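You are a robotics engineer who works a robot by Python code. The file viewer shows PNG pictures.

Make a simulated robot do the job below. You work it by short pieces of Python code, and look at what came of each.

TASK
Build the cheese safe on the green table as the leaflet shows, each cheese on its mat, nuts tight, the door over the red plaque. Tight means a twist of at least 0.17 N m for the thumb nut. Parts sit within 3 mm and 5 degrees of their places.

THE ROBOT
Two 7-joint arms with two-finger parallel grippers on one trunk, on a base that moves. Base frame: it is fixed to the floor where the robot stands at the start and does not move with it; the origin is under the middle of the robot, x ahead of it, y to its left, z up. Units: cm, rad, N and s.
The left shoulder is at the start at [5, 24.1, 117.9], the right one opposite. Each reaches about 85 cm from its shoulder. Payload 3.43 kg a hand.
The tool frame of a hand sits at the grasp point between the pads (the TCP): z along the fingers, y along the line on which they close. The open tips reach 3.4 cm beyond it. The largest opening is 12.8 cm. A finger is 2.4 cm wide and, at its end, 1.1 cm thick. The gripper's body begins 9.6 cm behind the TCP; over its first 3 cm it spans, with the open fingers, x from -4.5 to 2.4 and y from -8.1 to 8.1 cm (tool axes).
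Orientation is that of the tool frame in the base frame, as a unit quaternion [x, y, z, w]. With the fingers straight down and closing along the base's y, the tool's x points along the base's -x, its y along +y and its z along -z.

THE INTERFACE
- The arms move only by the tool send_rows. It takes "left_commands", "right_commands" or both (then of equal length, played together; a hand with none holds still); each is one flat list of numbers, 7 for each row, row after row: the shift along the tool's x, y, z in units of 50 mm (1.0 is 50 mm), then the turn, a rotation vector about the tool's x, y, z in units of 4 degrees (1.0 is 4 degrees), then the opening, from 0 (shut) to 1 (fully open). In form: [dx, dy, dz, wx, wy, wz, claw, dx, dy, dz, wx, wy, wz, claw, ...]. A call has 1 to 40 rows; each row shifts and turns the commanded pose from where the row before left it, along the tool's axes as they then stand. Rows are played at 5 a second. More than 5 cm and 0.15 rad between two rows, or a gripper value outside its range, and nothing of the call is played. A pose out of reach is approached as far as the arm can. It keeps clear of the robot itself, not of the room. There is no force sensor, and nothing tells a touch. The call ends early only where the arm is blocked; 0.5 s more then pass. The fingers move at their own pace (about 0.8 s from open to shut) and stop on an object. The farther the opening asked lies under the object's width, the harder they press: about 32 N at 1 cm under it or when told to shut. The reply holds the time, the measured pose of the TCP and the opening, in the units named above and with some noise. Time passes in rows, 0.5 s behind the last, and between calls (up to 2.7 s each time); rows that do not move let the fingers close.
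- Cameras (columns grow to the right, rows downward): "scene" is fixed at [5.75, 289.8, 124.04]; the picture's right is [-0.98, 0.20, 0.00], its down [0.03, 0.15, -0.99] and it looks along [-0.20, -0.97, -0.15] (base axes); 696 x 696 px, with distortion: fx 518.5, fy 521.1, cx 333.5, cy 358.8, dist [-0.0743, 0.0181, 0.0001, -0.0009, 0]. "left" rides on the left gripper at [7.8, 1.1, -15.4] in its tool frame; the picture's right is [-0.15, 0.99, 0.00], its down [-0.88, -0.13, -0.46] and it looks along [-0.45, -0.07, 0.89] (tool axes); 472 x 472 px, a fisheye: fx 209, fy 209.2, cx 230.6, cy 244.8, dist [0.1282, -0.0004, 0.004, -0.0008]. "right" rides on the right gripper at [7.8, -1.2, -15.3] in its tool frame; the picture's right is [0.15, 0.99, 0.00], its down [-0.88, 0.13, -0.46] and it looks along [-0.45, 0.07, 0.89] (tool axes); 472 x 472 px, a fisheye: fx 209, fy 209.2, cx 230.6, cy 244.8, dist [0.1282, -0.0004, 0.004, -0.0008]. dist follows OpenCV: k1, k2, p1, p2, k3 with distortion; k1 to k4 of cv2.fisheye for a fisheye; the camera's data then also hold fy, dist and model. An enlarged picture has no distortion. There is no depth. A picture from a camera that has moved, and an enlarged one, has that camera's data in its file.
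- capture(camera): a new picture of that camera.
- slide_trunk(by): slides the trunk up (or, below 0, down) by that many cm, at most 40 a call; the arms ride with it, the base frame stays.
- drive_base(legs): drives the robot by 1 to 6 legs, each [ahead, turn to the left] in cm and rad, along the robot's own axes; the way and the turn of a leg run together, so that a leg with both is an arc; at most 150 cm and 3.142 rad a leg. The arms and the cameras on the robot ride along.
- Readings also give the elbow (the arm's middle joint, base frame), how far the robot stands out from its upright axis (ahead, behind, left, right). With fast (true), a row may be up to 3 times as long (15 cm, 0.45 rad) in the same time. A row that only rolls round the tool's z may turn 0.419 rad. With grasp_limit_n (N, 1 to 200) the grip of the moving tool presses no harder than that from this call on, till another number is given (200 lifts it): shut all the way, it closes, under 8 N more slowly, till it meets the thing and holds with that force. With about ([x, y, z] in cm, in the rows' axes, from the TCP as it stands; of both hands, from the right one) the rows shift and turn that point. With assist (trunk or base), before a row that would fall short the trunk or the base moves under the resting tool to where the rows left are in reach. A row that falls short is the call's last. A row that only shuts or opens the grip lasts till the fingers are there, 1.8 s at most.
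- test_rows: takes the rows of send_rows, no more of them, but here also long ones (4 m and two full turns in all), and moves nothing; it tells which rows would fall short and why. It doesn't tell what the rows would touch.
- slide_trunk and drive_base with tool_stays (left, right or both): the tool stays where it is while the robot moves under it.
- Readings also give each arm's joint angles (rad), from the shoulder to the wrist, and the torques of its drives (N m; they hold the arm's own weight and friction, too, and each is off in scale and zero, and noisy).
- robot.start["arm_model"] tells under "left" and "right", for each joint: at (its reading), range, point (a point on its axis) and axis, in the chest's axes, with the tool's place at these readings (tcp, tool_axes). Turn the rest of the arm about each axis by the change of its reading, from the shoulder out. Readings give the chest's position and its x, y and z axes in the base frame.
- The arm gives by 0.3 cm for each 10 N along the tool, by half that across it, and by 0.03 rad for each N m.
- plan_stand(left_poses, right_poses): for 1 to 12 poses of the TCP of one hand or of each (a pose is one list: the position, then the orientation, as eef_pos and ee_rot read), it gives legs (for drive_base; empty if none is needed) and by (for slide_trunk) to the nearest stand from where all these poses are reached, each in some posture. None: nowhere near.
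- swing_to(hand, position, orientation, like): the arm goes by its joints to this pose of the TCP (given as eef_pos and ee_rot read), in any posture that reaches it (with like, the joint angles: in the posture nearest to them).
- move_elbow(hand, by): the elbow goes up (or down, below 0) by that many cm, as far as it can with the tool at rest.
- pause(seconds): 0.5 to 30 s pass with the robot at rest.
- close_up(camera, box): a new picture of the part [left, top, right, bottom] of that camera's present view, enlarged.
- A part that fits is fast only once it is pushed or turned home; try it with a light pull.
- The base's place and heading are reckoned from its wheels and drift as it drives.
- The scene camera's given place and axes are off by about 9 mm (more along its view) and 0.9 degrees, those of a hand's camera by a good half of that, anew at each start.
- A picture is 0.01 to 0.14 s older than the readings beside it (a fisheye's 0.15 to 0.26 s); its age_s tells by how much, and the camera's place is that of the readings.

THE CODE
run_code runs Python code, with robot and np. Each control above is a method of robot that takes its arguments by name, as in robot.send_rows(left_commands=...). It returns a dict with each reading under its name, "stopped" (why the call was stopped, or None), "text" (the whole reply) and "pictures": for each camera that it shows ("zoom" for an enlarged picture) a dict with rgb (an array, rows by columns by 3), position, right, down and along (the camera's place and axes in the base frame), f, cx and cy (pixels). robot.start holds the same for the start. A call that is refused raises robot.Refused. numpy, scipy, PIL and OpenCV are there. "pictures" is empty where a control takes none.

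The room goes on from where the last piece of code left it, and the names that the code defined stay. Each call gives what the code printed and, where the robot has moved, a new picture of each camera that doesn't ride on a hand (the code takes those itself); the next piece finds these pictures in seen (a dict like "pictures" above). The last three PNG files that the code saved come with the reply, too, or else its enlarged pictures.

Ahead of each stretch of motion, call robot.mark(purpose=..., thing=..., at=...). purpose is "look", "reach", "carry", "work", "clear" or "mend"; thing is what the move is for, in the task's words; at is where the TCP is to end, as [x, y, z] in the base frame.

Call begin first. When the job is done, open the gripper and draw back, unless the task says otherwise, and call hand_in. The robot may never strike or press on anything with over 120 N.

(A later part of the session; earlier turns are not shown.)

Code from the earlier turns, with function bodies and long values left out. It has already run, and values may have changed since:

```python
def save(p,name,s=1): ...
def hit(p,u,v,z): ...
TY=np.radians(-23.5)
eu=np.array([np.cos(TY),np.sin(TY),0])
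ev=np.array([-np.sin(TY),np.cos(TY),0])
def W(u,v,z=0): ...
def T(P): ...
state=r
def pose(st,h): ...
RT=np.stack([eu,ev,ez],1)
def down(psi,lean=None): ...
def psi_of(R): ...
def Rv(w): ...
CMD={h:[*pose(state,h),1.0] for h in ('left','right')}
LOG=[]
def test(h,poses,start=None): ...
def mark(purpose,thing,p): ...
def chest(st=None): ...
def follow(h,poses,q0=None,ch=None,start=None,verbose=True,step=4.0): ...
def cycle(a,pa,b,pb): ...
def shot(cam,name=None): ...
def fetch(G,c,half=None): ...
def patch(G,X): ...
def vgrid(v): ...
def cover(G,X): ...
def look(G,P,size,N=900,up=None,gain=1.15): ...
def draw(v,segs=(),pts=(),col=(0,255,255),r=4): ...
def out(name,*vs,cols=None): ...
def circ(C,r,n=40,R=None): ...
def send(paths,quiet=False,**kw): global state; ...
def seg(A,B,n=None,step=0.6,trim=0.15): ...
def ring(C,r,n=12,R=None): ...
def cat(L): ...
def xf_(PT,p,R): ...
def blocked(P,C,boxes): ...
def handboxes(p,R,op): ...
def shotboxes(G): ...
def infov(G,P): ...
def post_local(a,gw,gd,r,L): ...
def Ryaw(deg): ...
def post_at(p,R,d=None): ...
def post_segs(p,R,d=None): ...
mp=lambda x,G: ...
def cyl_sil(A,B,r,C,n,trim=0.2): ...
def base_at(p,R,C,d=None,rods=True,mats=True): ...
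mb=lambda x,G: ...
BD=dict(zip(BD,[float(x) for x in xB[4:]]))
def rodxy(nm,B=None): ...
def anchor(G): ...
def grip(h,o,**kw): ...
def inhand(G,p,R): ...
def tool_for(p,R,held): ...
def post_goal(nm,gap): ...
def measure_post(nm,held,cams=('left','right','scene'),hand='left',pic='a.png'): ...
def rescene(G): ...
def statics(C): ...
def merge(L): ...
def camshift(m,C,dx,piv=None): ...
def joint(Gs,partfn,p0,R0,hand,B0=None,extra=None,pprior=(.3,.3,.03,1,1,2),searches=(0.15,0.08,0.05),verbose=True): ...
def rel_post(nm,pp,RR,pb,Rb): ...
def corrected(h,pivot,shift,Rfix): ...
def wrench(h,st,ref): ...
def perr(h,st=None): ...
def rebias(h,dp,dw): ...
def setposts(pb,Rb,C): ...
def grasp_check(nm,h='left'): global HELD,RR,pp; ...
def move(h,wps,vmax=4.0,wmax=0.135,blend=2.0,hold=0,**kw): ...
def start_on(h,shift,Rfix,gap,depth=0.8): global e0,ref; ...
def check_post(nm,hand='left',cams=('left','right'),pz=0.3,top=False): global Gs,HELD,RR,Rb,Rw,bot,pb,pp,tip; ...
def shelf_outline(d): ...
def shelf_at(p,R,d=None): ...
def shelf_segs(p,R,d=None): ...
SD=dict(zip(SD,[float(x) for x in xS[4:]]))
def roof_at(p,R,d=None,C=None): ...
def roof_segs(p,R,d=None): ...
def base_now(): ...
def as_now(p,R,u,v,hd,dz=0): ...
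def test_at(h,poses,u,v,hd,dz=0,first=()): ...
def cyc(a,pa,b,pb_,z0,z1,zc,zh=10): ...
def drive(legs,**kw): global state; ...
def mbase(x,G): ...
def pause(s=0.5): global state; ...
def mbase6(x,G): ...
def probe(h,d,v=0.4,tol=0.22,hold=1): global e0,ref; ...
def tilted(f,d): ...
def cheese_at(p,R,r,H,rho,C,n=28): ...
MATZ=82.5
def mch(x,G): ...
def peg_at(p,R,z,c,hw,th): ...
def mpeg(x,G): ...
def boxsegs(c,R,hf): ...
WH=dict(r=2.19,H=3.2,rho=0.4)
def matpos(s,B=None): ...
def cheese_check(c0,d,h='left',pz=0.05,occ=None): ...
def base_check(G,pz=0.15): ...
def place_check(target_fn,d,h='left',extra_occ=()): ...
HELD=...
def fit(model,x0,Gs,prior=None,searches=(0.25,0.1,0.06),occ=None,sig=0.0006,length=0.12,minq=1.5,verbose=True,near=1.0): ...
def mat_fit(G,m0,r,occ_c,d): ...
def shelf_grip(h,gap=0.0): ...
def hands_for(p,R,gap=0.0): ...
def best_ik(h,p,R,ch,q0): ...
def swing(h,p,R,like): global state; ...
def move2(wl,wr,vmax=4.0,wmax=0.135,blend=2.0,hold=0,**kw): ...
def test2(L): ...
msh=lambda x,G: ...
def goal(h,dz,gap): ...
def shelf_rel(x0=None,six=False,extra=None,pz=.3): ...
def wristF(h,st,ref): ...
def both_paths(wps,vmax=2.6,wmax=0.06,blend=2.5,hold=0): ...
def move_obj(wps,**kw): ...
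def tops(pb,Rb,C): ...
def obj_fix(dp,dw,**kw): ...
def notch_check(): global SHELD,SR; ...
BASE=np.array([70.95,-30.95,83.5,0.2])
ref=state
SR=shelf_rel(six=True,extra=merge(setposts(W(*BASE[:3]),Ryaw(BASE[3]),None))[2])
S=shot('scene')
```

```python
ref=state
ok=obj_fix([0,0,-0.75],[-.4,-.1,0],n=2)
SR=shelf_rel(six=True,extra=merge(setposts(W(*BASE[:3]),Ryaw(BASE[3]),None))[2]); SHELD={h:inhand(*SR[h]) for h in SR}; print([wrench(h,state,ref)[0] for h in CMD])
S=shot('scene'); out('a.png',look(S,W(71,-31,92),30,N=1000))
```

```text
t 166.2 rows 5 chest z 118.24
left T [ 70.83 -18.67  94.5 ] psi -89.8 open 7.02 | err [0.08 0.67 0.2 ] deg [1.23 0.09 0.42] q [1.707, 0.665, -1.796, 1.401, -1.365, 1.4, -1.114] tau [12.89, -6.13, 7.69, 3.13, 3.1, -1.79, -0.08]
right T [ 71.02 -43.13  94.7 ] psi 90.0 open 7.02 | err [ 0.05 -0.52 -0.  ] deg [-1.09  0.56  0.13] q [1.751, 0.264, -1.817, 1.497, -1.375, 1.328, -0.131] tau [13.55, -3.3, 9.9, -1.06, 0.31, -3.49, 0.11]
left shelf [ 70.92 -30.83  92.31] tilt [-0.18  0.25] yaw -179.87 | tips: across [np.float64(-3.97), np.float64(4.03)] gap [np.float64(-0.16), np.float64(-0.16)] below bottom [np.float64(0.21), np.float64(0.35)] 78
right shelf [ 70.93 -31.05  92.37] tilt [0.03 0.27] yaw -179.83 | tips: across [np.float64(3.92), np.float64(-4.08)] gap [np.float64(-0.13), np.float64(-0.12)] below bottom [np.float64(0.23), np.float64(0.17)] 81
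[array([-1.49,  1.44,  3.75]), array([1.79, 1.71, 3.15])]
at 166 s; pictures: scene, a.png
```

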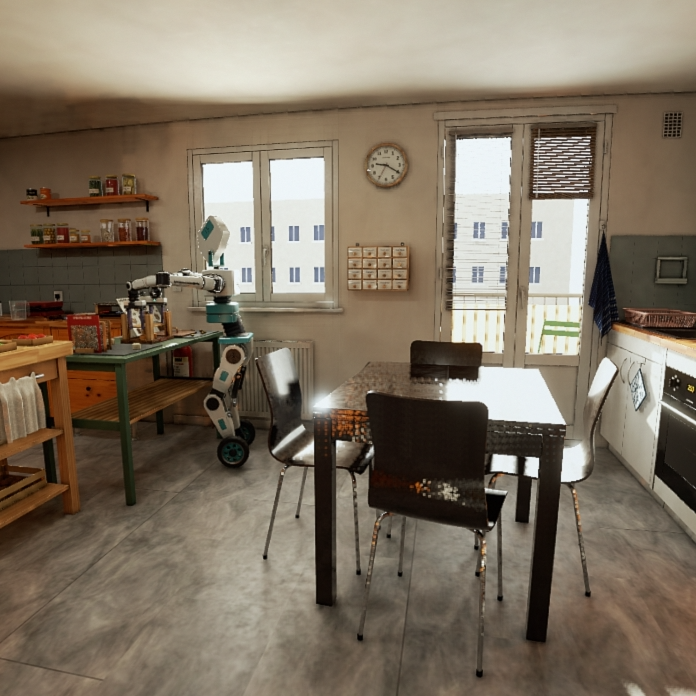

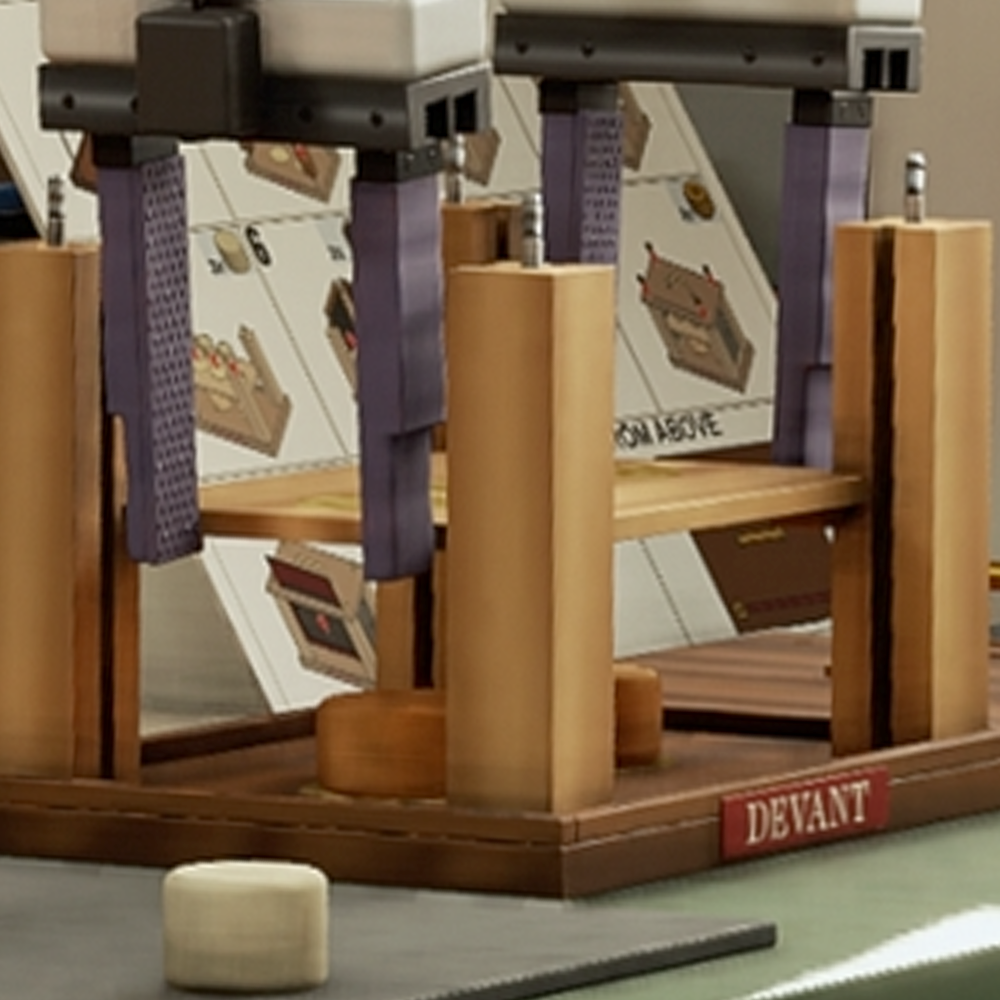

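```python
b,h0=base_now(); hd=np.degrees(h0-TY); D=Rv([0,0,h0])
pl,pr=CMD['left'][0],CMD['right'][0]
mark('clear','shelf',b+D@[50,25,113])
ok=move2([dict(p=pl+RT@[0,0.8,0.15],n=1.5),dict(p=pl+RT@[0,2.2,0.2],n=1)],[dict(p=pr+RT@[0,-0.7,0.2],n=1.5),dict(p=pr+RT@[0,-2.2,0.25],n=1)],blend=0.5)
for h in CMD:
    p,R=pose(state,h); CMD[h][0]=p; CMD[h][1]=R
pl,pr=CMD['left'][0],CMD['right'][0]
wl=[dict(p=pl+RT@[0,2,11]),dict(p=b+D@[50,25,113],R=down(hd+215),o=0.55)]
wr=[dict(p=pr+RT@[0,-4,9]),dict(p=b+D@[43.5,-29,113],R=down(hd+180),o=0.32)]
t=test2([{'left':(wl[0]['p'],CMD['left'][1]),'right':(wr[0]['p'],CMD['right'][1])},{'left':(wl[1]['p'],wl[1]['R']),'right':(wr[1]['p'],wr[1]['R'])}])
if ok and 'every row' in t['text']:
    ok=move2(wl,wr,wmax=0.145)
    mark('reach','white cheese',W(83.8,-8.9,86.5))
    ok=ok and drive([[0,np.radians(-47-hd)],[-26.5,0],[0,np.radians(45.5)],[18.5,0]])
    G=shot('left'); save(G['full'],'l.png',2); Gr=shot('right'); save(Gr['full'],'r.png',2)
```

```text
t 167.2 rows 3 chest z 118.2
left T [ 70.88 -17.05  94.5 ] psi -90.4 open 7.01 | err [0.13 0.1  0.  ] deg [ 0.25  0.02 -0.16] q [1.719, 0.688, -1.817, 1.37, -1.33, 1.391, -1.183] tau [14.61, -0.87, 5.87, -1.34, 0.01, 0.04, -0.02]
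right T [ 70.95 -44.88  94.93] psi 90.1 open 7.02 | err [-0.01 -0.08 -0.02] deg [0.28 0.34 0.19] q [1.761, 0.337, -1.815, 1.576, -1.386, 1.307, -0.122] tau [13.42, -0.68, 6.72, -1.65, 0.07, 0.02, -0.02]
every row is in reach
t 171.7 rows 18 chest z 118.23
left T [ 65.7  -16.36 112.98] psi -130.8 open 7.01 | err [-0.14 -0.04 -0.02] deg [-0.34 -0.11 -0.01] q [2.026, 0.733, -1.665, 1.452, -1.253, 1.813, -1.791] tau [13.03, -2.38, 5.41, -1.99, -0.08, 0.06, 0.04]
right T [ 72.73 -70.07 113.02] psi -166.0 open 4.14 | err [-0.02  0.19  0.02] deg [-0.18  0.18 -0.18] q [2.058, 0.953, -1.618, 1.728, -1.227, 1.871, -2.314] tau [10.24, -2.83, 6.21, -1.82, -0.03, 0.07, 0.0]
base [ 24.88 -33.59] heading -0.9 None {} t 179.8
left T [ 75.12  -9.5  112.97] psi -146.3 open 7.01 | err [-0.07 -0.07 -0.02] deg [-0.21  0.02 -0.19] q [2.023, 0.733, -1.663, 1.452, -1.255, 1.813, -1.791] tau [13.42, -1.4, 5.26, -2.0, -0.08, 0.08, -0.02]
right T [ 67.4  -62.87 113.05] psi 178.7 open 4.14 | err [-0.26  0.2   0.02] deg [-0.17 -0.03 -0.21] q [2.058, 0.953, -1.616, 1.735, -1.232, 1.871, -2.311] tau [10.53, -2.96, 6.04, -1.91, -0.03, 0.06, 0.01]
at 180 s; pictures: scene, l.png, r.png
```

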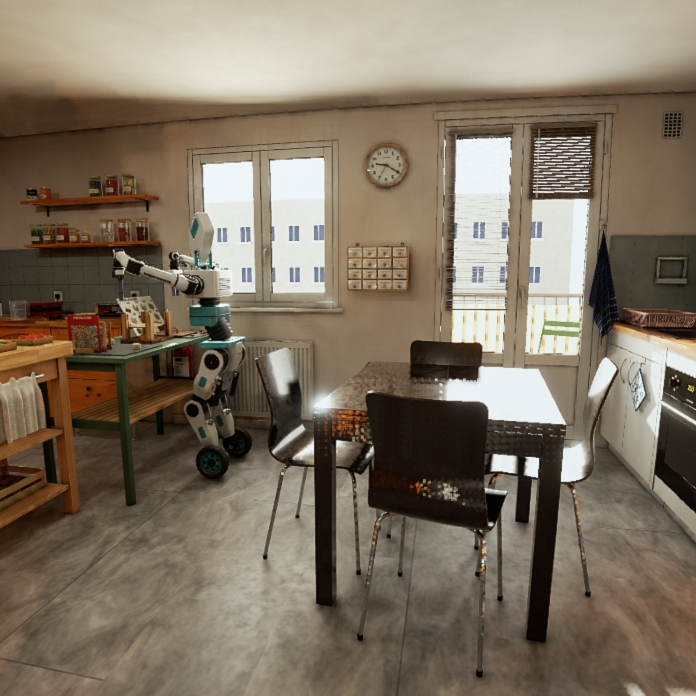

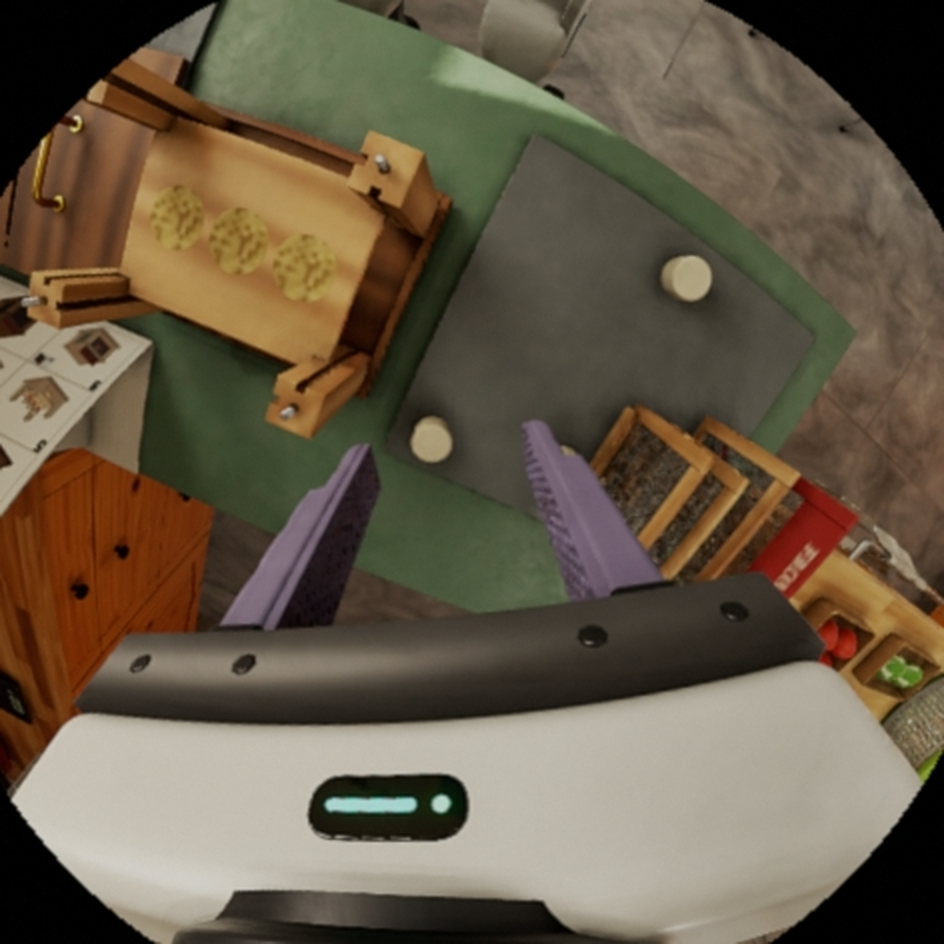

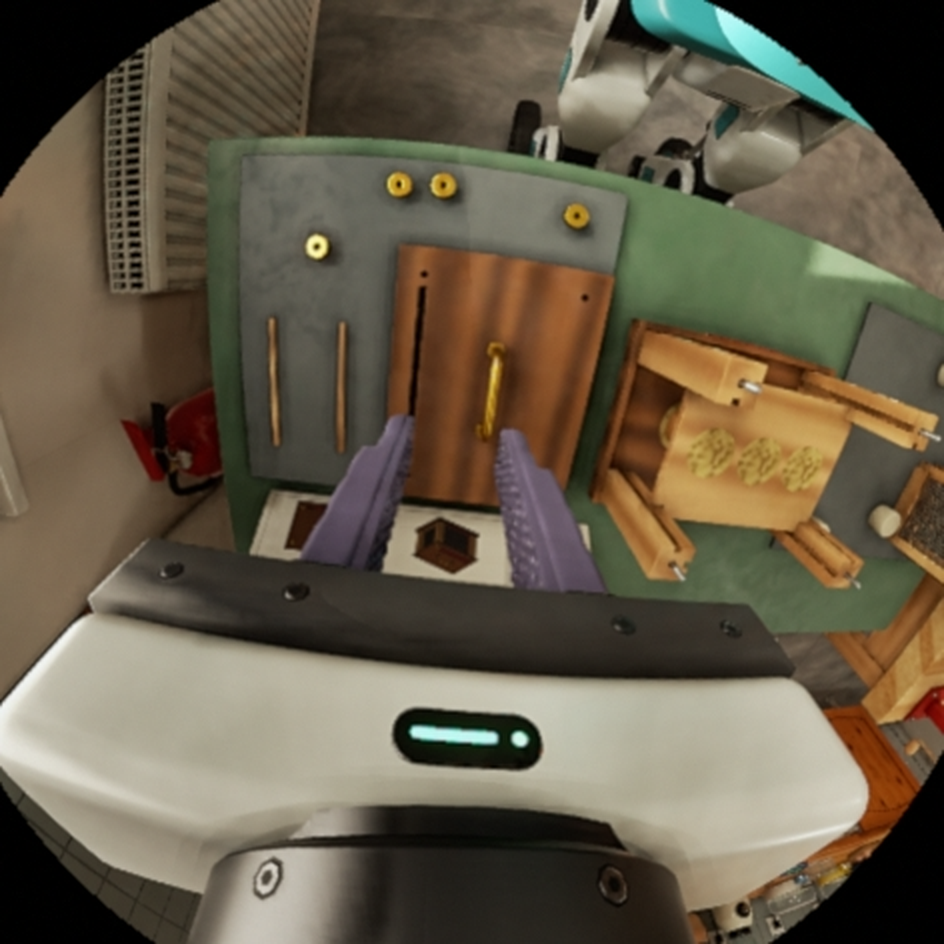

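```python
SHZ=8.8   # top of the shelf above the floor
def safe_model(pb,Rb,C,shelf=True):
    L=[base_at(pb,Rb,C,mats=False)]+setposts(pb,Rb,C)
    if shelf: L.append(shelf_at(pb+Rb@[0,0,SHZ],Rb))
    return merge(L)
def rough_base(G,fl,bl):
    a,b=hit(G['full'],*fl,102.13),hit(G['full'],*bl,102.13); d=T(b-a); yaw=np.degrees(np.arctan2(d[1],d[0]))
    return np.r_[T((a+b)/2+Ryaw(yaw)@[0,-BD['hv'],-18.6]),yaw]
B0=rough_base(G,(189.5,79.5),(143,207)); print(B0)
XB=[]
for GG in (G,Gr):
    XB.append(fit(lambda x,G: safe_model(W(*x[:3]),Ryaw(x[3]),G['full']['position']),B0,[GG],prior=[1,1,.1,1.5],searches=(0.6,0.3,0.12,0.06))); B0=XB[0]
BASE=XB[0].copy(); anchor(G); anchor(Gr)
xs=fit(msh,[*BASE[:2],BASE[2]+SHZ,BASE[3]],[G],prior=[.3,.3,.2,1],searches=(0.2,0.1,0.06),occ=merge(setposts(W(*BASE[:3]),Ryaw(BASE[3]),None))[2]); print('shelf - base',xs-BASE)
def wfit(G,c0,d=WH):
    x=fit(lambda x,G: cheese_at(W(x[0],x[1],MATZ),RT,d['r']+x[2],d['H'],d['rho'],G['full']['position'],n=40),[*c0,0],[G],prior=[1,1,.05],searches=(0.7,0.3,0.12,0.08)); return W(x[0],x[1],MATZ)
w3=wfit(G,T(hit(G['full'],216,220,84.3))[:2]); w1=wfit(G,T(hit(G['full'],343,139,84.3))[:2]); print(T(w1),T(w3))
w2=wfit(Gr,T(hit(Gr['full'],442,260.5,84.3))[:2]); print(T(w2))
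v=look(G,W(72,-12,88),50,N=1000,up=eu)
for c in (w1,w2,w3): draw(v,pts=cheese_at(c,RT,**WH,C=G['full']['position'])[0],r=1)
draw(v,shelf_segs(W(*xs[:3]),Ryaw(xs[3]))); out('a.png',v)
```

```text
[ 71.78 -30.74  83.53   0.07]
fit [71.845, -30.869, 83.464, -0.24] 
 sd [0.002, 0.003, 0.005, 0.01] [(509, 464, 0.78)]
fit [71.57, -30.746, 83.382, -0.142] 
 sd [0.003, 0.006, 0.007, 0.012] [(511, 492, 0.81)]
fit [71.794, -30.885, 92.274, -0.461] 
 sd [0.004, 0.007, 0.014, 0.035] [(119, 117, 0.38)]
shelf - base [-0.05 -0.02  8.81 -0.22]
fit [83.89, -8.331, 0.001] 
 sd [0.007, 0.006, 0.004] [(46, 46, 0.19)]
fit [56.258, 7.564, 0.003] 
 sd [0.007, 0.007, 0.005] [(48, 47, 0.24)]
[56.26  7.56 82.5 ] [83.89 -8.33 82.5 ]
fit [80.139, 6.716, -0.057] 
 sd [0.014, 0.02, 0.011] [(47, 47, 0.26)]
[80.14  6.72 82.5 ]
at 180 s; pictures: a.png
```

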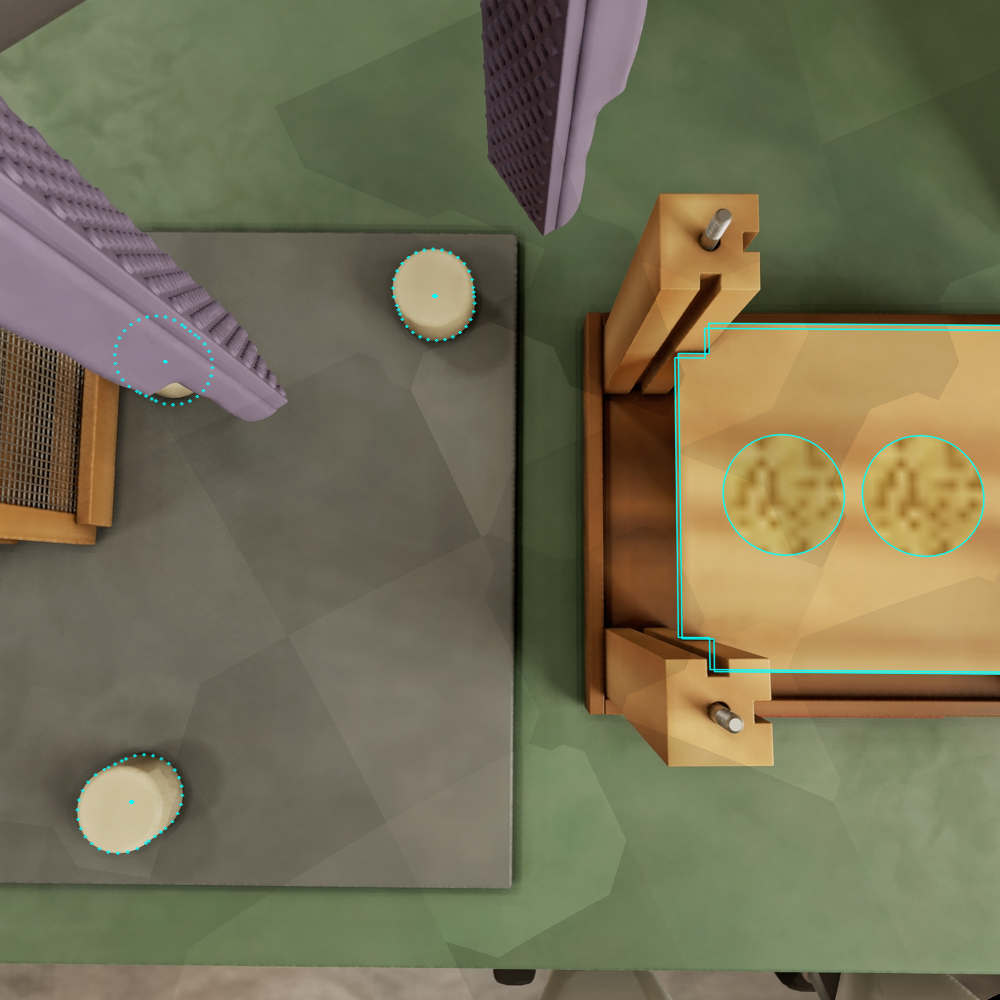

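```python
SHF=xs.copy()
def smat(s,x=None): x=SHF if x is None else x; return W(*x[:3])+Ryaw(x[3])@[0,s*SD['ms'],0]
Rg=down(270); R3=down(212); pg=w3+[0,0,4.0]
t=test('left',[(pg+[0,0,8],R3),(pg,R3),(pg+[0,0,13],down(235)),(W(71.8,-14,100.5),Rg),(smat(-1)+[0,0,7],Rg),(smat(-1)+[0,0,4],Rg)])
mark('reach','white cheese',pg)
ok=move('left',[dict(p=pg+[0,0,8],R=R3,o=0.52),dict(p=pg+[0,0,2.5],v=3),dict(p=pg,v=1.8,o=0.5)])
def take_white(c0):
    global HELD,G
    grip('left',0.0); G,c=cheese_check(c0,WH,pz=0.03); HELD=inhand(G,c,RT); return c
def white_over(s):
    global c,mt,G,SHF
    G=shot('left'); tp_,tR=G['tool']; c0=tp_+tR@HELD[0]; C=G['full']['position']
    x=fit(lambda x,G: cheese_at(c0+RT@x[:3],RT,WH['r']+x[3],WH['H'],WH['rho'],C,n=40),np.zeros(4),[G],prior=[.3,.3,.02,.05],searches=(0.25,0.12,0.08),verbose=False); c=c0+RT@x[:3]
    cs=[c]+PLACED; occ=[(k+[0,0,1.6],Rv([0,0,a]),(2.0,2.0,1.6)) for k in cs for a in (0,.52,1.05)]+merge(setposts(W(*BASE[:3]),Ryaw(BASE[3]),None))[2]
    xs=fit(msh,SHF,[G],prior=[.4,.4,.15,.7],searches=(0.35,0.15,0.06),occ=occ); mt=smat(s,xs); print('cheese - mat',T(c-mt),'in tool',tR.T@(c-tp_))
    v=look(G,c,22,N=700); draw(v,pts=cheese_at(c,RT,**WH,C=C)[0],r=1); draw(v,shelf_segs(W(*xs[:3]),Ryaw(xs[3])),col=(255,0,0)); out('a.png',v); return xs
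PLACED=[]
if ok:
    take_white(w3); w2=wfit(G,[80.6,6.6]); print(T(w2))
    pg=smat(-1)+[0,0,0.4]-Rg@HELD[0]; p0=CMD['left'][0]
    mark('carry','white cheese onto its mat on the shelf',pg-[0,0,0.4])
    ok=move('left',[dict(p=p0+[0,0,2],v=2),dict(p=W(80,-7.5,97),R=down(232)),dict(p=W(72,-11,100.5),R=down(262)),dict(p=W(71.8,-20,100.5),R=Rg),dict(p=pg+[0,0,3]+1.5*ev),dict(p=pg,v=1.5)],hold=2)
    xs=white_over(-1)
```

```text
every row is in reach
t 182.5 rows 11 chest z 118.1
left T [83.69 -8.29 86.38] psi -147.9 open 6.43 | err [-0.2   0.04 -0.12] deg [-0.15  0.05  0.1 ] q [1.539, 0.574, -1.801, 1.107, -1.48, 1.337, -2.037] tau [16.46, 0.89, 5.22, -0.62, -0.12, 0.05, 0.05]
t 184.2 rows 1 chest z 118.1
left T [83.69 -8.27 86.4 ] psi -147.9 open 4.27 | err [-0.2   0.07 -0.1 ] deg [-0.15  0.05  0.1 ] q [1.539, 0.574, -1.801, 1.107, -1.48, 1.337, -2.037] tau [16.2, 0.46, 5.07, -0.91, -0.09, 0.08, -0.01]
fit [-0.195, 0.011, -0.001, 0.008] 
 sd [0.013, 0.005, 0.03, 0.005] [(37, 35, 0.23)]
cheese [83.7  -8.32 82.5 ] in tool [ 0.09 -0.02  3.89]
fit [80.283, 6.846, -0.006] 
 sd [0.005, 0.006, 0.004] [(39, 37, 0.28)]
[80.28  6.85 82.5 ]
t 188.3 rows 20 chest z 117.99
left T [ 71.68 -37.02  96.37] psi -90.1 open 4.27 | err [-0.05 -0.01 -0.19] deg [-0.06 -0.1  -0.07] q [1.751, 0.099, -1.749, 1.386, -1.365, 1.45, -0.298] tau [15.3, 1.04, 6.0, -1.39, -0.08, 0.06, -0.02]
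fit [71.471, -30.711, 92.287, -0.402] 
 sd [0.004, 0.003, 0.009, 0.036] [(52, 50, 0.35)]
cheese - mat [ 0.23 -0.1   0.19] in tool [ 0.09 -0.01  3.88]
at 188 s; pictures: scene, a.png
```

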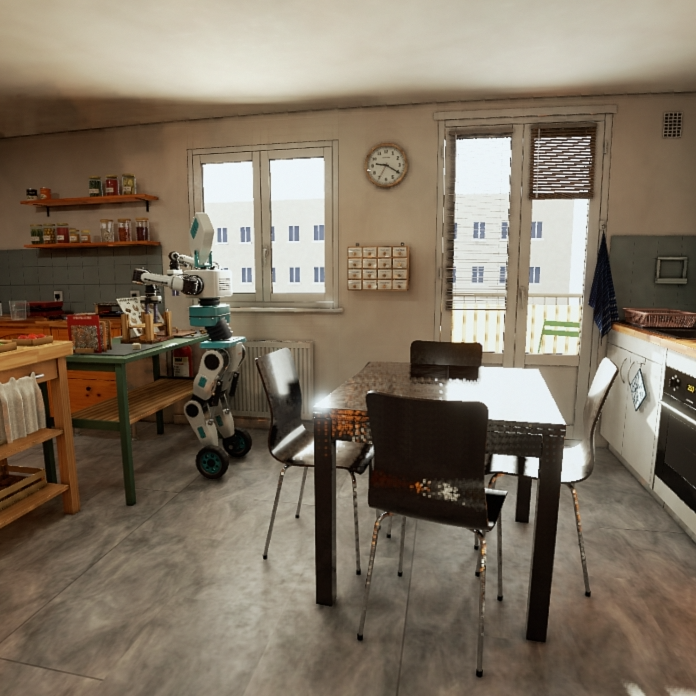

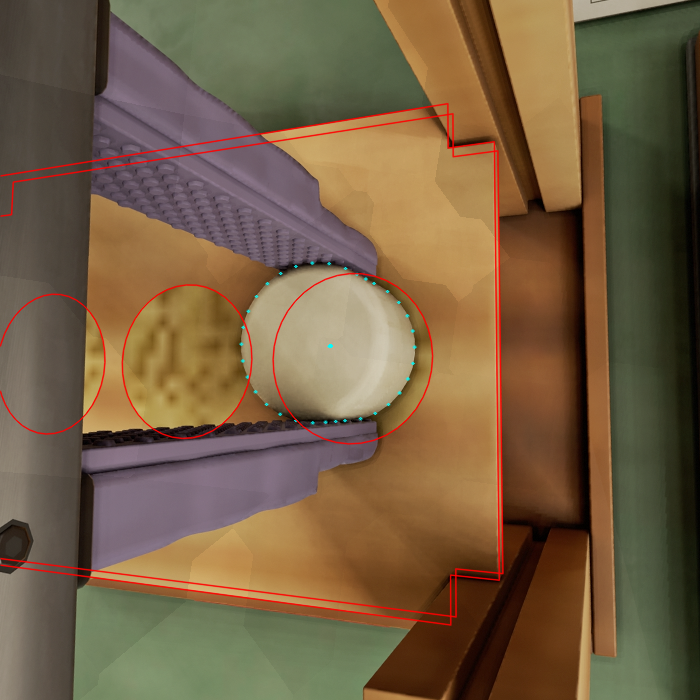

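```python
def set_white(s):
    global G
    d=T(mt-c); p=CMD['left'][0]
    ok=move('left',[dict(p=p+RT@[d[0],d[1],min(0,d[2]+0.15)],n=1),dict(p=p+RT@[d[0],d[1],d[2]-0.06],n=1)],blend=0.01,quiet=True)
    mark('clear','white cheese',p+[0,0,5]); grip('left',0.47,quiet=True)
    G=shot('left'); C=G['full']['position']
    occ=[(k+[0,0,1.6],Rv([0,0,a]),(2.0,2.0,1.6)) for k in [mt]+PLACED for a in (0,.52,1.05)]+merge(setposts(W(*BASE[:3]),Ryaw(BASE[3]),None))[2]
    x2=fit(msh,xs,[G],prior=[.4,.4,.15,.7],searches=(0.25,0.12,0.06),occ=occ,verbose=False); m2=smat(s,x2)
    x=fit(lambda x,G: cheese_at(m2+RT@[x[0],x[1],0],RT,WH['r']+x[2],WH['H'],WH['rho'],C,n=40),np.zeros(3),[G],prior=[.3,.3,.05],searches=(0.25,0.12,0.08),verbose=False)
    print('placed: cheese - mat',x[:2]); PLACED.append(m2); return x2
SHF=set_white(-1); BASE[:2]=SHF[:2]+[.04,.02]
rebias('left',[-.08,.02,-.13],[-.1,0,0])
R2=down(270,lean=np.radians(14)*eu); print(T(R2[:,2]))
pg=w2+[0,0,1.75]-R2@[0,0,2.5]; p0=CMD['left'][0]; ax=-R2[:,2]
t=test('left',[(p0+[0,0,4.5],Rg),(W(72,-12,101),Rg),(pg+8*ax,R2),(pg,R2),(pg+8*ax,R2),(W(71.6,-14,100.5),R2),(smat(0)+[0,0,4.2],R2)])
mark('reach','second white cheese',pg)
ok=move('left',[dict(p=p0+[0,0,4.5],v=2.5),dict(p=W(71.8,-14,101),o=0.52),dict(p=W(78,0,97),R=R2),dict(p=pg+5*ax),dict(p=pg+2*ax,v=2.5),dict(p=pg,v=1.6,o=0.5)])
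if ok:
    take_white(w2)
    pg=smat(0)+[0,0,0.4]-R2@HELD[0]; p0=CMD['left'][0]
    mark('carry','white cheese onto the middle mat',pg-[0,0,0.4])
    ok=move('left',[dict(p=p0+2*ax,v=2),dict(p=W(77,0,97)),dict(p=W(71.8,-11,100.5)),dict(p=W(71.6,-20,100.5)),dict(p=pg+[0,0,3]+1.5*ev),dict(p=pg,v=1.5)],hold=2)
    xs=white_over(0)
```

```text
placed: cheese - mat [-0.01 -0.02]
[-0.    0.24 -0.97]
every row is in reach
t 194.1 rows 18 chest z 118.0
left T [80.25  6.27 86.78] psi -89.9 open 6.41 | err [-0.04  0.03  0.1 ] deg [0.34 0.06 0.15] q [1.634, 0.803, -1.963, 1.264, -1.646, 1.372, -1.063] tau [14.9, 0.42, 5.14, -1.0, -0.4, 0.17, 0.05]
t 195.9 rows 1 chest z 118.0
left T [80.25  6.28 86.8 ] psi -89.9 open 4.3 | err [-0.03  0.04  0.12] deg [0.34 0.06 0.15] q [1.634, 0.803, -1.963, 1.265, -1.646, 1.37, -1.063] tau [14.59, 0.06, 4.98, -1.25, -0.36, 0.16, -0.03]
fit [-0.004, 0.005, 0.005, 0.007] 
 sd [0.005, 0.022, 0.029, 0.006] [(34, 32, 0.17)]
cheese [80.28  6.85 82.51] in tool [ 0.47 -0.02  4.28]
t 199.6 rows 18 chest z 118.12
left T [ 71.38 -31.29  97.02] psi -89.9 open 4.3 | err [-0.04  0.11  0.02] deg [0.18 0.03 0.15] q [1.775, 0.091, -1.787, 1.388, -1.401, 1.656, -0.29] tau [14.37, 0.82, 5.27, -1.84, -0.24, 0.25, -0.02]
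fit [71.475, -30.716, 92.319, -0.438] 
 sd [0.003, 0.003, 0.006, 0.026] [(76, 71, 0.71)]
cheese - mat [-0.11 -0.08  0.45] in tool [ 0.47 -0.02  4.28]
at 200 s; pictures: scene, a.png
```

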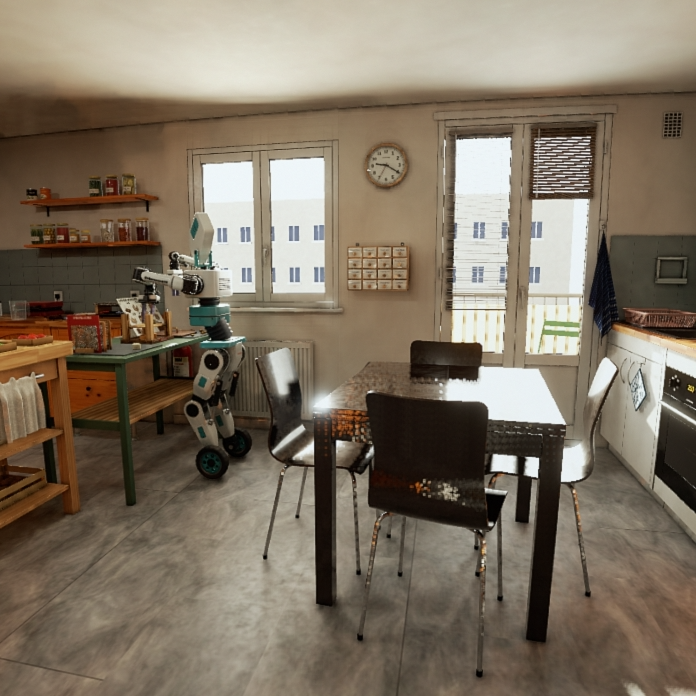

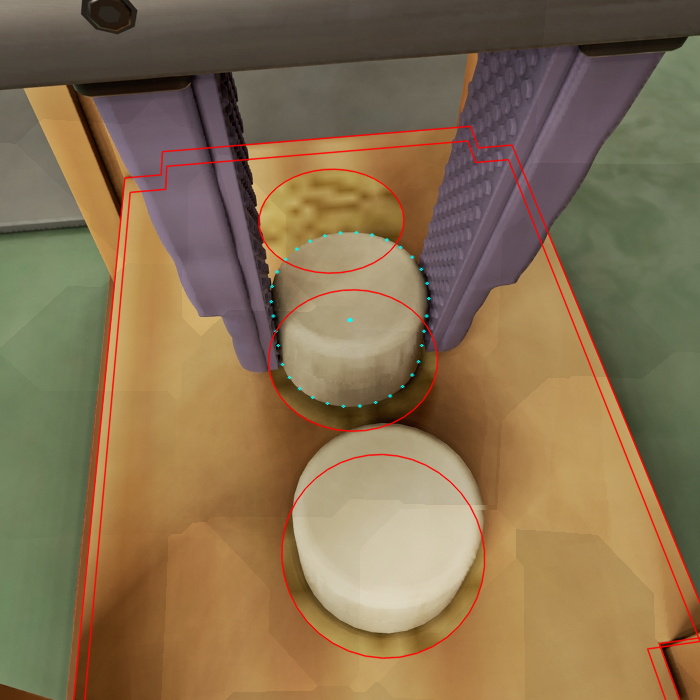

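```python
SHF=set_white(0)
print(SHF)
```

```text
placed: cheese - mat [ 0.   -0.06]
[ 71.48 -30.67  92.32  -0.41]
at 201 s; pictures: scene, 2434_zoom.png, 2435_zoom.png, 2436_zoom.png
```

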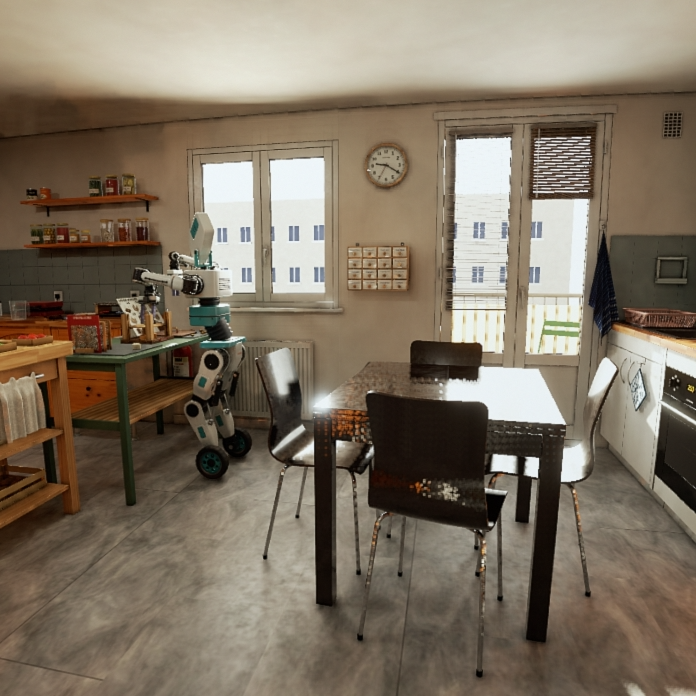

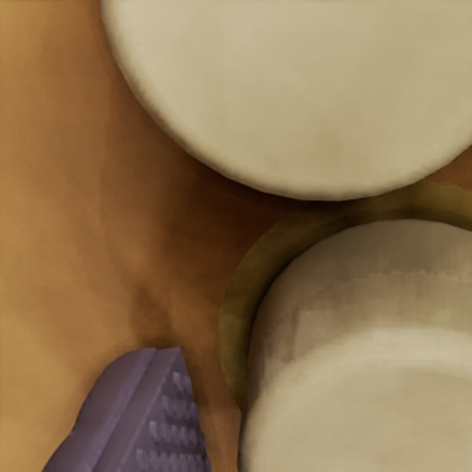

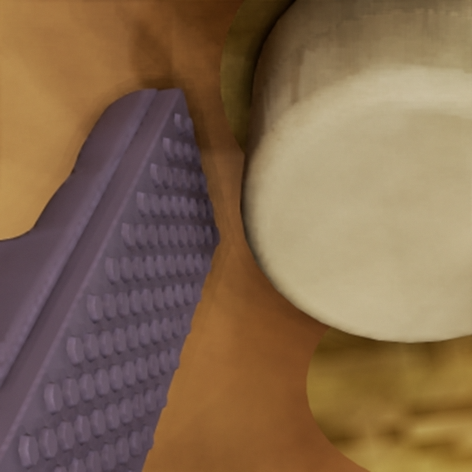

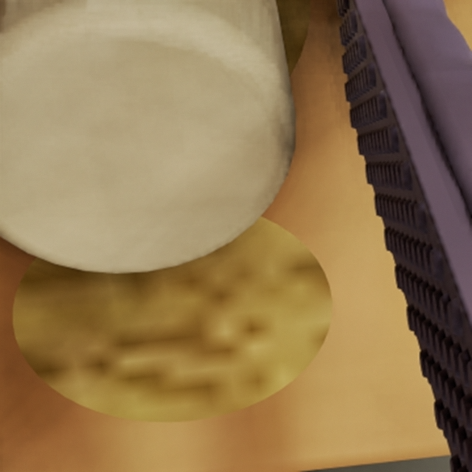

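```python
print(w1, T(w1), T(CMD['left'][0]), HELD, R2)
```

```text
[ 54.61 -15.5   82.5 ] [56.26  7.56 82.5 ] [ 71.52 -31.32  96.49] (array([ 0.47, -0.02,  4.28]), array([[ 0.  , -0.97, -0.25],
       [-1.  , -0.  ,  0.  ],
       [-0.  ,  0.25, -0.97]])) [[-0.39 -0.92  0.1 ]
 [-0.89  0.4   0.22]
 [-0.24  0.   -0.97]]
at 201 s; pictures: none, as the robot has not moved
```

```python
for t,C_,st in LOG[-12:]:
    p,R,o=C_['left']; print(t,T(p),round(psi_of(R),1),T(R[:,2]),round(o,2),st['left_joint angles'])
print('Rg',psi_of(Rg),T(Rg[:,2]))
p0=CMD['left'][0]
test('left',[(p0+[0,0,4.5],R2),(W(71.5,-12,101),down(268)),(W(60,3,97),down(250)),(w1+[0,0,8],down(245)),(w1+[0,0,4],down(245)),(W(62,2,99),down(255)),(W(71.6,-11,100.5),down(270)),(smat(1)+[0,0,4.2],down(270))])
G=shot('left'); v=look(G,smat(0),30,N=800); out('a.png',v)
```

```text
167.2 [ 70.75 -17.15  94.5 ] -90.2 [ 0.01 -0.11 -0.99] 0.55 [1.719, 0.688, -1.817, 1.37, -1.33, 1.391, -1.183]
171.7 [ 65.84 -16.31 113.  ] -130.8 [-0.  0. -1.] 0.55 [2.026, 0.733, -1.665, 1.452, -1.253, 1.813, -1.791]
182.5 [83.89 -8.33 86.5 ] -148.0 [ 0.  0. -1.] 0.5 [1.539, 0.574, -1.801, 1.107, -1.48, 1.337, -2.037]
184.2 [83.89 -8.33 86.5 ] -148.0 [ 0.  0. -1.] 0.0 [1.539, 0.574, -1.801, 1.107, -1.48, 1.337, -2.037]
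188.3 [ 71.73 -37.01  96.56] -90.0 [ 0.  0. -1.] 0.0 [1.751, 0.099, -1.749, 1.386, -1.365, 1.45, -0.298]
189.2 [ 71.49 -36.91  96.31] -90.0 [ 0.  0. -1.] 0.0 [1.751, 0.106, -1.751, 1.4, -1.368, 1.445, -0.29]
190.0 [ 71.49 -36.91  96.31] -90.0 [ 0.  0. -1.] 0.47 [1.749, 0.105, -1.751, 1.4, -1.368, 1.445, -0.29]
194.1 [80.28  6.24 86.68] -90.0 [ 0.    0.24 -0.97] 0.5 [1.634, 0.803, -1.963, 1.264, -1.646, 1.372, -1.063]
195.9 [80.28  6.24 86.68] -90.0 [ 0.    0.24 -0.97] 0.0 [1.634, 0.803, -1.963, 1.265, -1.646, 1.37, -1.063]
199.6 [ 71.41 -31.4   97.  ] -90.0 [ 0.    0.24 -0.97] 0.0 [1.775, 0.091, -1.787, 1.388, -1.401, 1.656, -0.29]
200.5 [ 71.52 -31.32  96.49] -90.0 [ 0.    0.24 -0.97] 0.0 [1.768, 0.089, -1.792, 1.384, -1.408, 1.651, -0.291]
201.3 [ 71.52 -31.32  96.49] -90.0 [ 0.    0.24 -0.97] 0.47 [1.766, 0.089, -1.794, 1.386, -1.408, 1.649, -0.291]
Rg -90.00000000000001 [ 0.  0. -1.]
every row is in reach
at 201 s; pictures: scene, a.png
```

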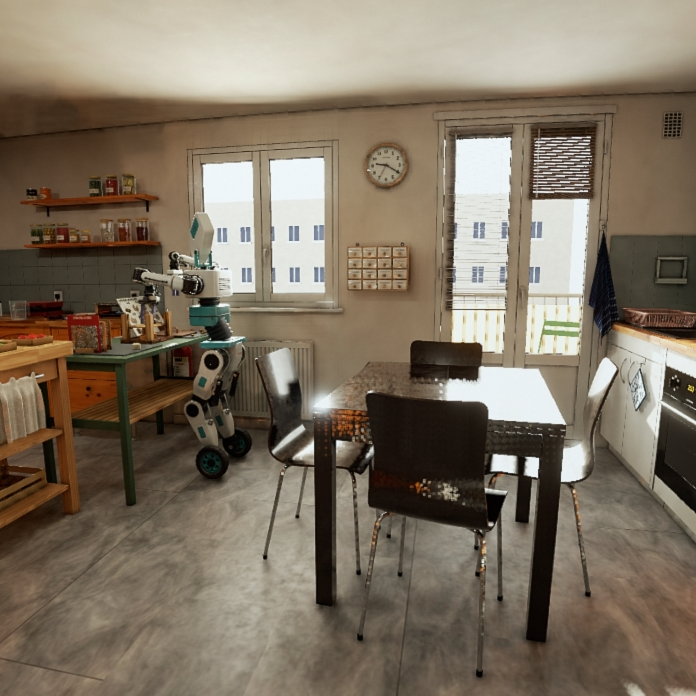

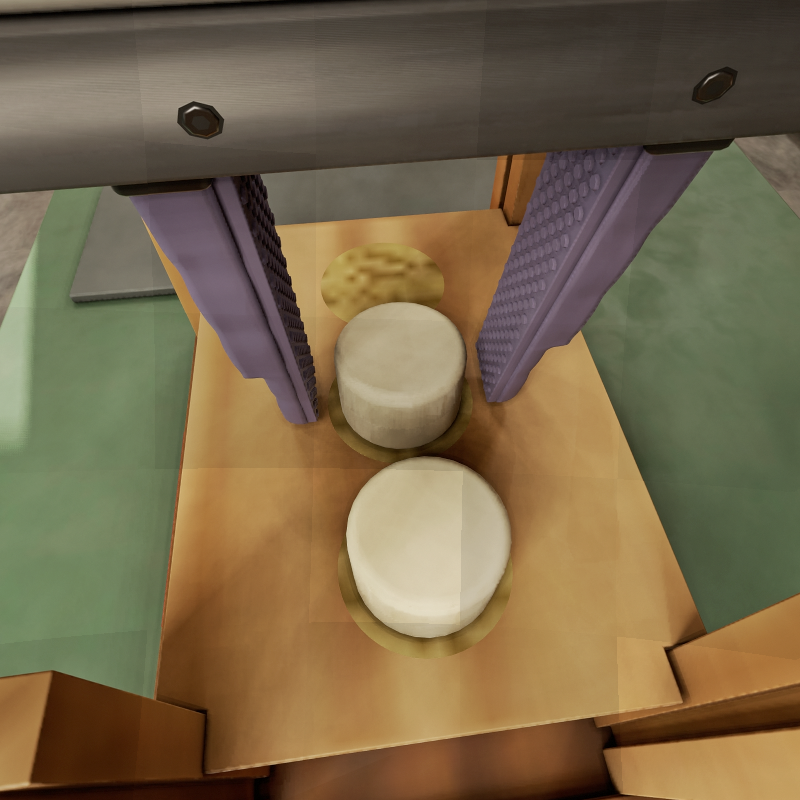

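```python
p0=CMD['left'][0]; Rg=down(248)
mark('reach','white cheese',w1+[0,0,4])
ok=move('left',[dict(p=p0+[0,0,4.5],v=3),dict(p=W(71.5,-12,101),R=down(268),o=0.47),dict(p=W(60,3,96),R=down(251),o=0.5),dict(p=w1+[0,0,9],R=Rg),dict(p=w1+[0,0,4],v=2.5)],vmax=4.5,hold=1)
G=shot('left'); w1n=wfit(G,T(w1)[:2]); print(T(w1n), G['tool'][1].T@(w1n-G['tool'][0]))
v=look(G,w1n,22,N=700); draw(v,pts=cheese_at(w1n,RT,**WH,C=G['full']['position'])[0],r=1)
v2=look(G,W(74,16,90),45,N=700); out('a.png',v,v2); GP1=G
```

```text
t 204.9 rows 17 chest z 118.13
left T [56.24  7.51 86.67] psi -112.1 open 6.38 | err [-0.02 -0.06  0.17] deg [ 0.24 -0.08 -0.09] q [1.604, 1.644, -1.892, 2.173, -1.745, 1.337, -1.388] tau [4.67, 0.09, 4.97, 0.69, -0.21, -0.03, 0.04]
fit [56.069, 7.589, 0.014] 
 sd [0.002, 0.003, 0.002] [(47, 47, 0.21)]
[56.07  7.59 82.5 ] [0.1  0.21 4.15]
at 205 s; pictures: scene, a.png
```

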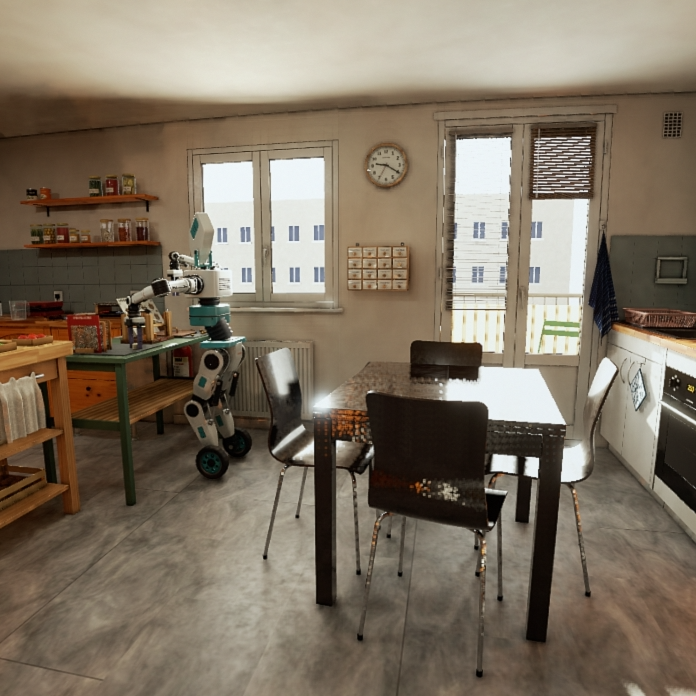

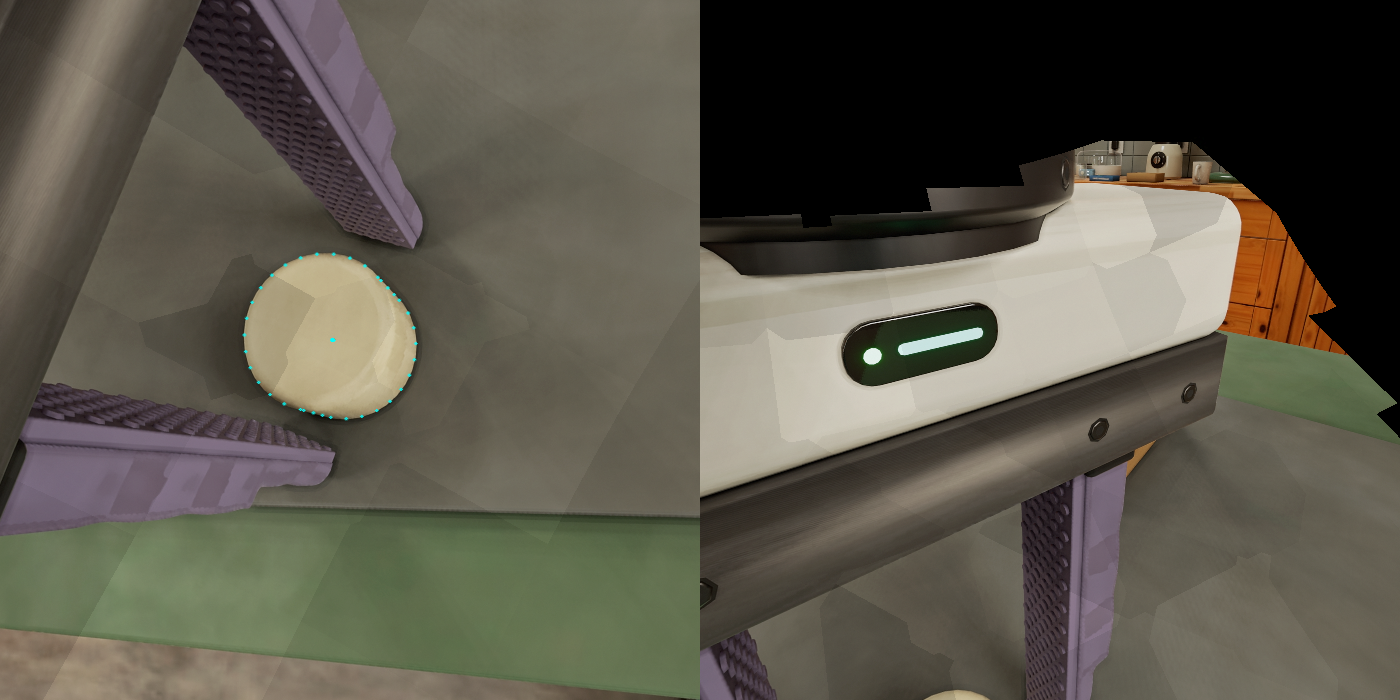

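```python
c=take_white(w1n)
Rg=down(270); p0=CMD['left'][0]; tgt=smat(1)+[0,0,.45]-Rg@HELD[0]
t=test('left',[(p0+[0,0,6],CMD['left'][1]),(W(63,1,98.5),down(256)),(W(71.6,-11,100.5),Rg),(tgt+[0,0,3.5],Rg),(tgt,Rg)])
if 'every row' in t['text']:
    mark('carry','white cheese',tgt)
    ok=move('left',[dict(p=p0+[0,0,6],v=3),dict(p=W(63,1,98.5),R=down(256)),dict(p=W(71.6,-11,100.3),R=Rg),dict(p=tgt+[0,0,3.0]),dict(p=tgt,v=2)],vmax=4.5,hold=2)
    xs=white_over(1)
```

```text
t 206.9 rows 1 chest z 118.13
left T [56.24  7.5  86.67] psi -112.1 open 4.29 | err [-0.01 -0.06  0.17] deg [ 0.24 -0.08 -0.09] q [1.604, 1.644, -1.892, 2.173, -1.745, 1.337, -1.386] tau [4.96, -0.36, 5.05, 0.45, -0.14, 0.07, -0.02]
fit [0.232, -0.075, 0.002, 0.021] 
 sd [0.008, 0.011, 0.03, 0.005] [(36, 35, 0.17)]
cheese [56.3   7.51 82.5 ] in tool [ 0.08 -0.02  4.15]
every row is in reach
t 210.4 rows 17 chest z 118.42
left T [ 71.42 -24.41  96.92] psi -90.0 open 4.25 | err [-0.09 -0.02  0.  ] deg [ 0.16  0.03 -0.01] q [1.758, 0.485, -1.744, 1.684, -1.417, 1.471, -0.375] tau [14.19, 0.5, 6.26, -0.87, -0.09, 0.06, -0.05]
fit [71.537, -30.812, 92.345, -0.526] 
 sd [0.003, 0.004, 0.006, 0.025] [(64, 60, 0.42)]
cheese - mat [-0.13  0.12  0.46] in tool [ 0.07 -0.02  4.14]
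at 210 s; pictures: scene, a.png
```

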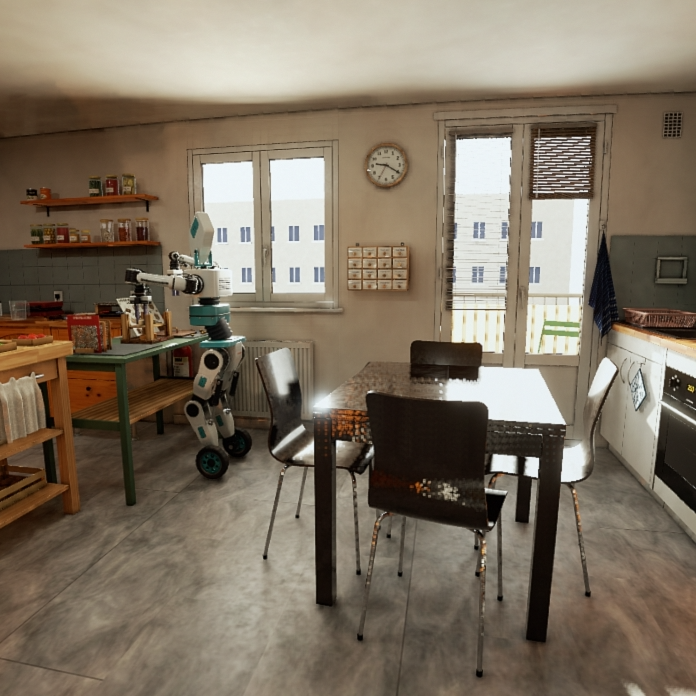

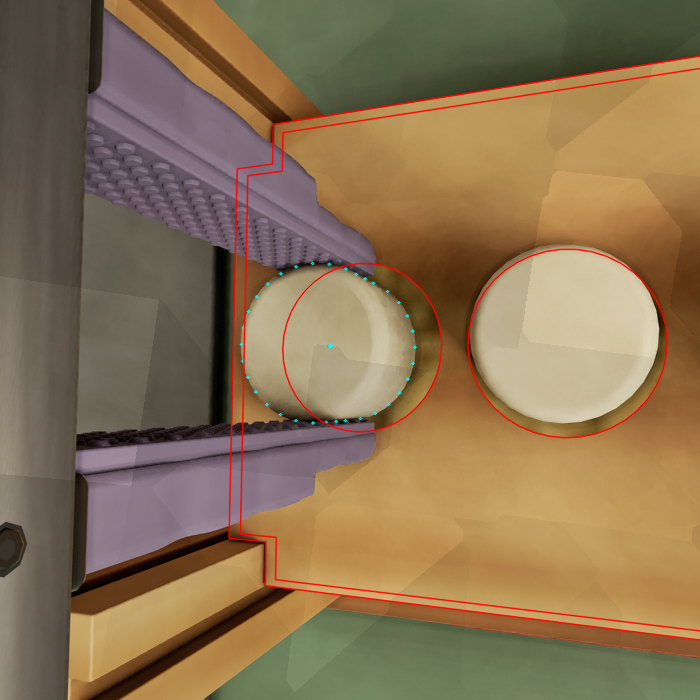

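```python
SHF=set_white(1); print(SHF)
v=look(G,smat(0),34,N=900); out('a.png',v)
# the other hand's view of the safe
GR=shot('right'); v=look(GR,W(71.5,-30.7,95),40,N=900); out('b.png',v)
```

```text
placed: cheese - mat [ 0.11 -0.03]
[ 71.41 -30.82  92.26  -0.41]
at 212 s; pictures: scene, a.png, b.png
```

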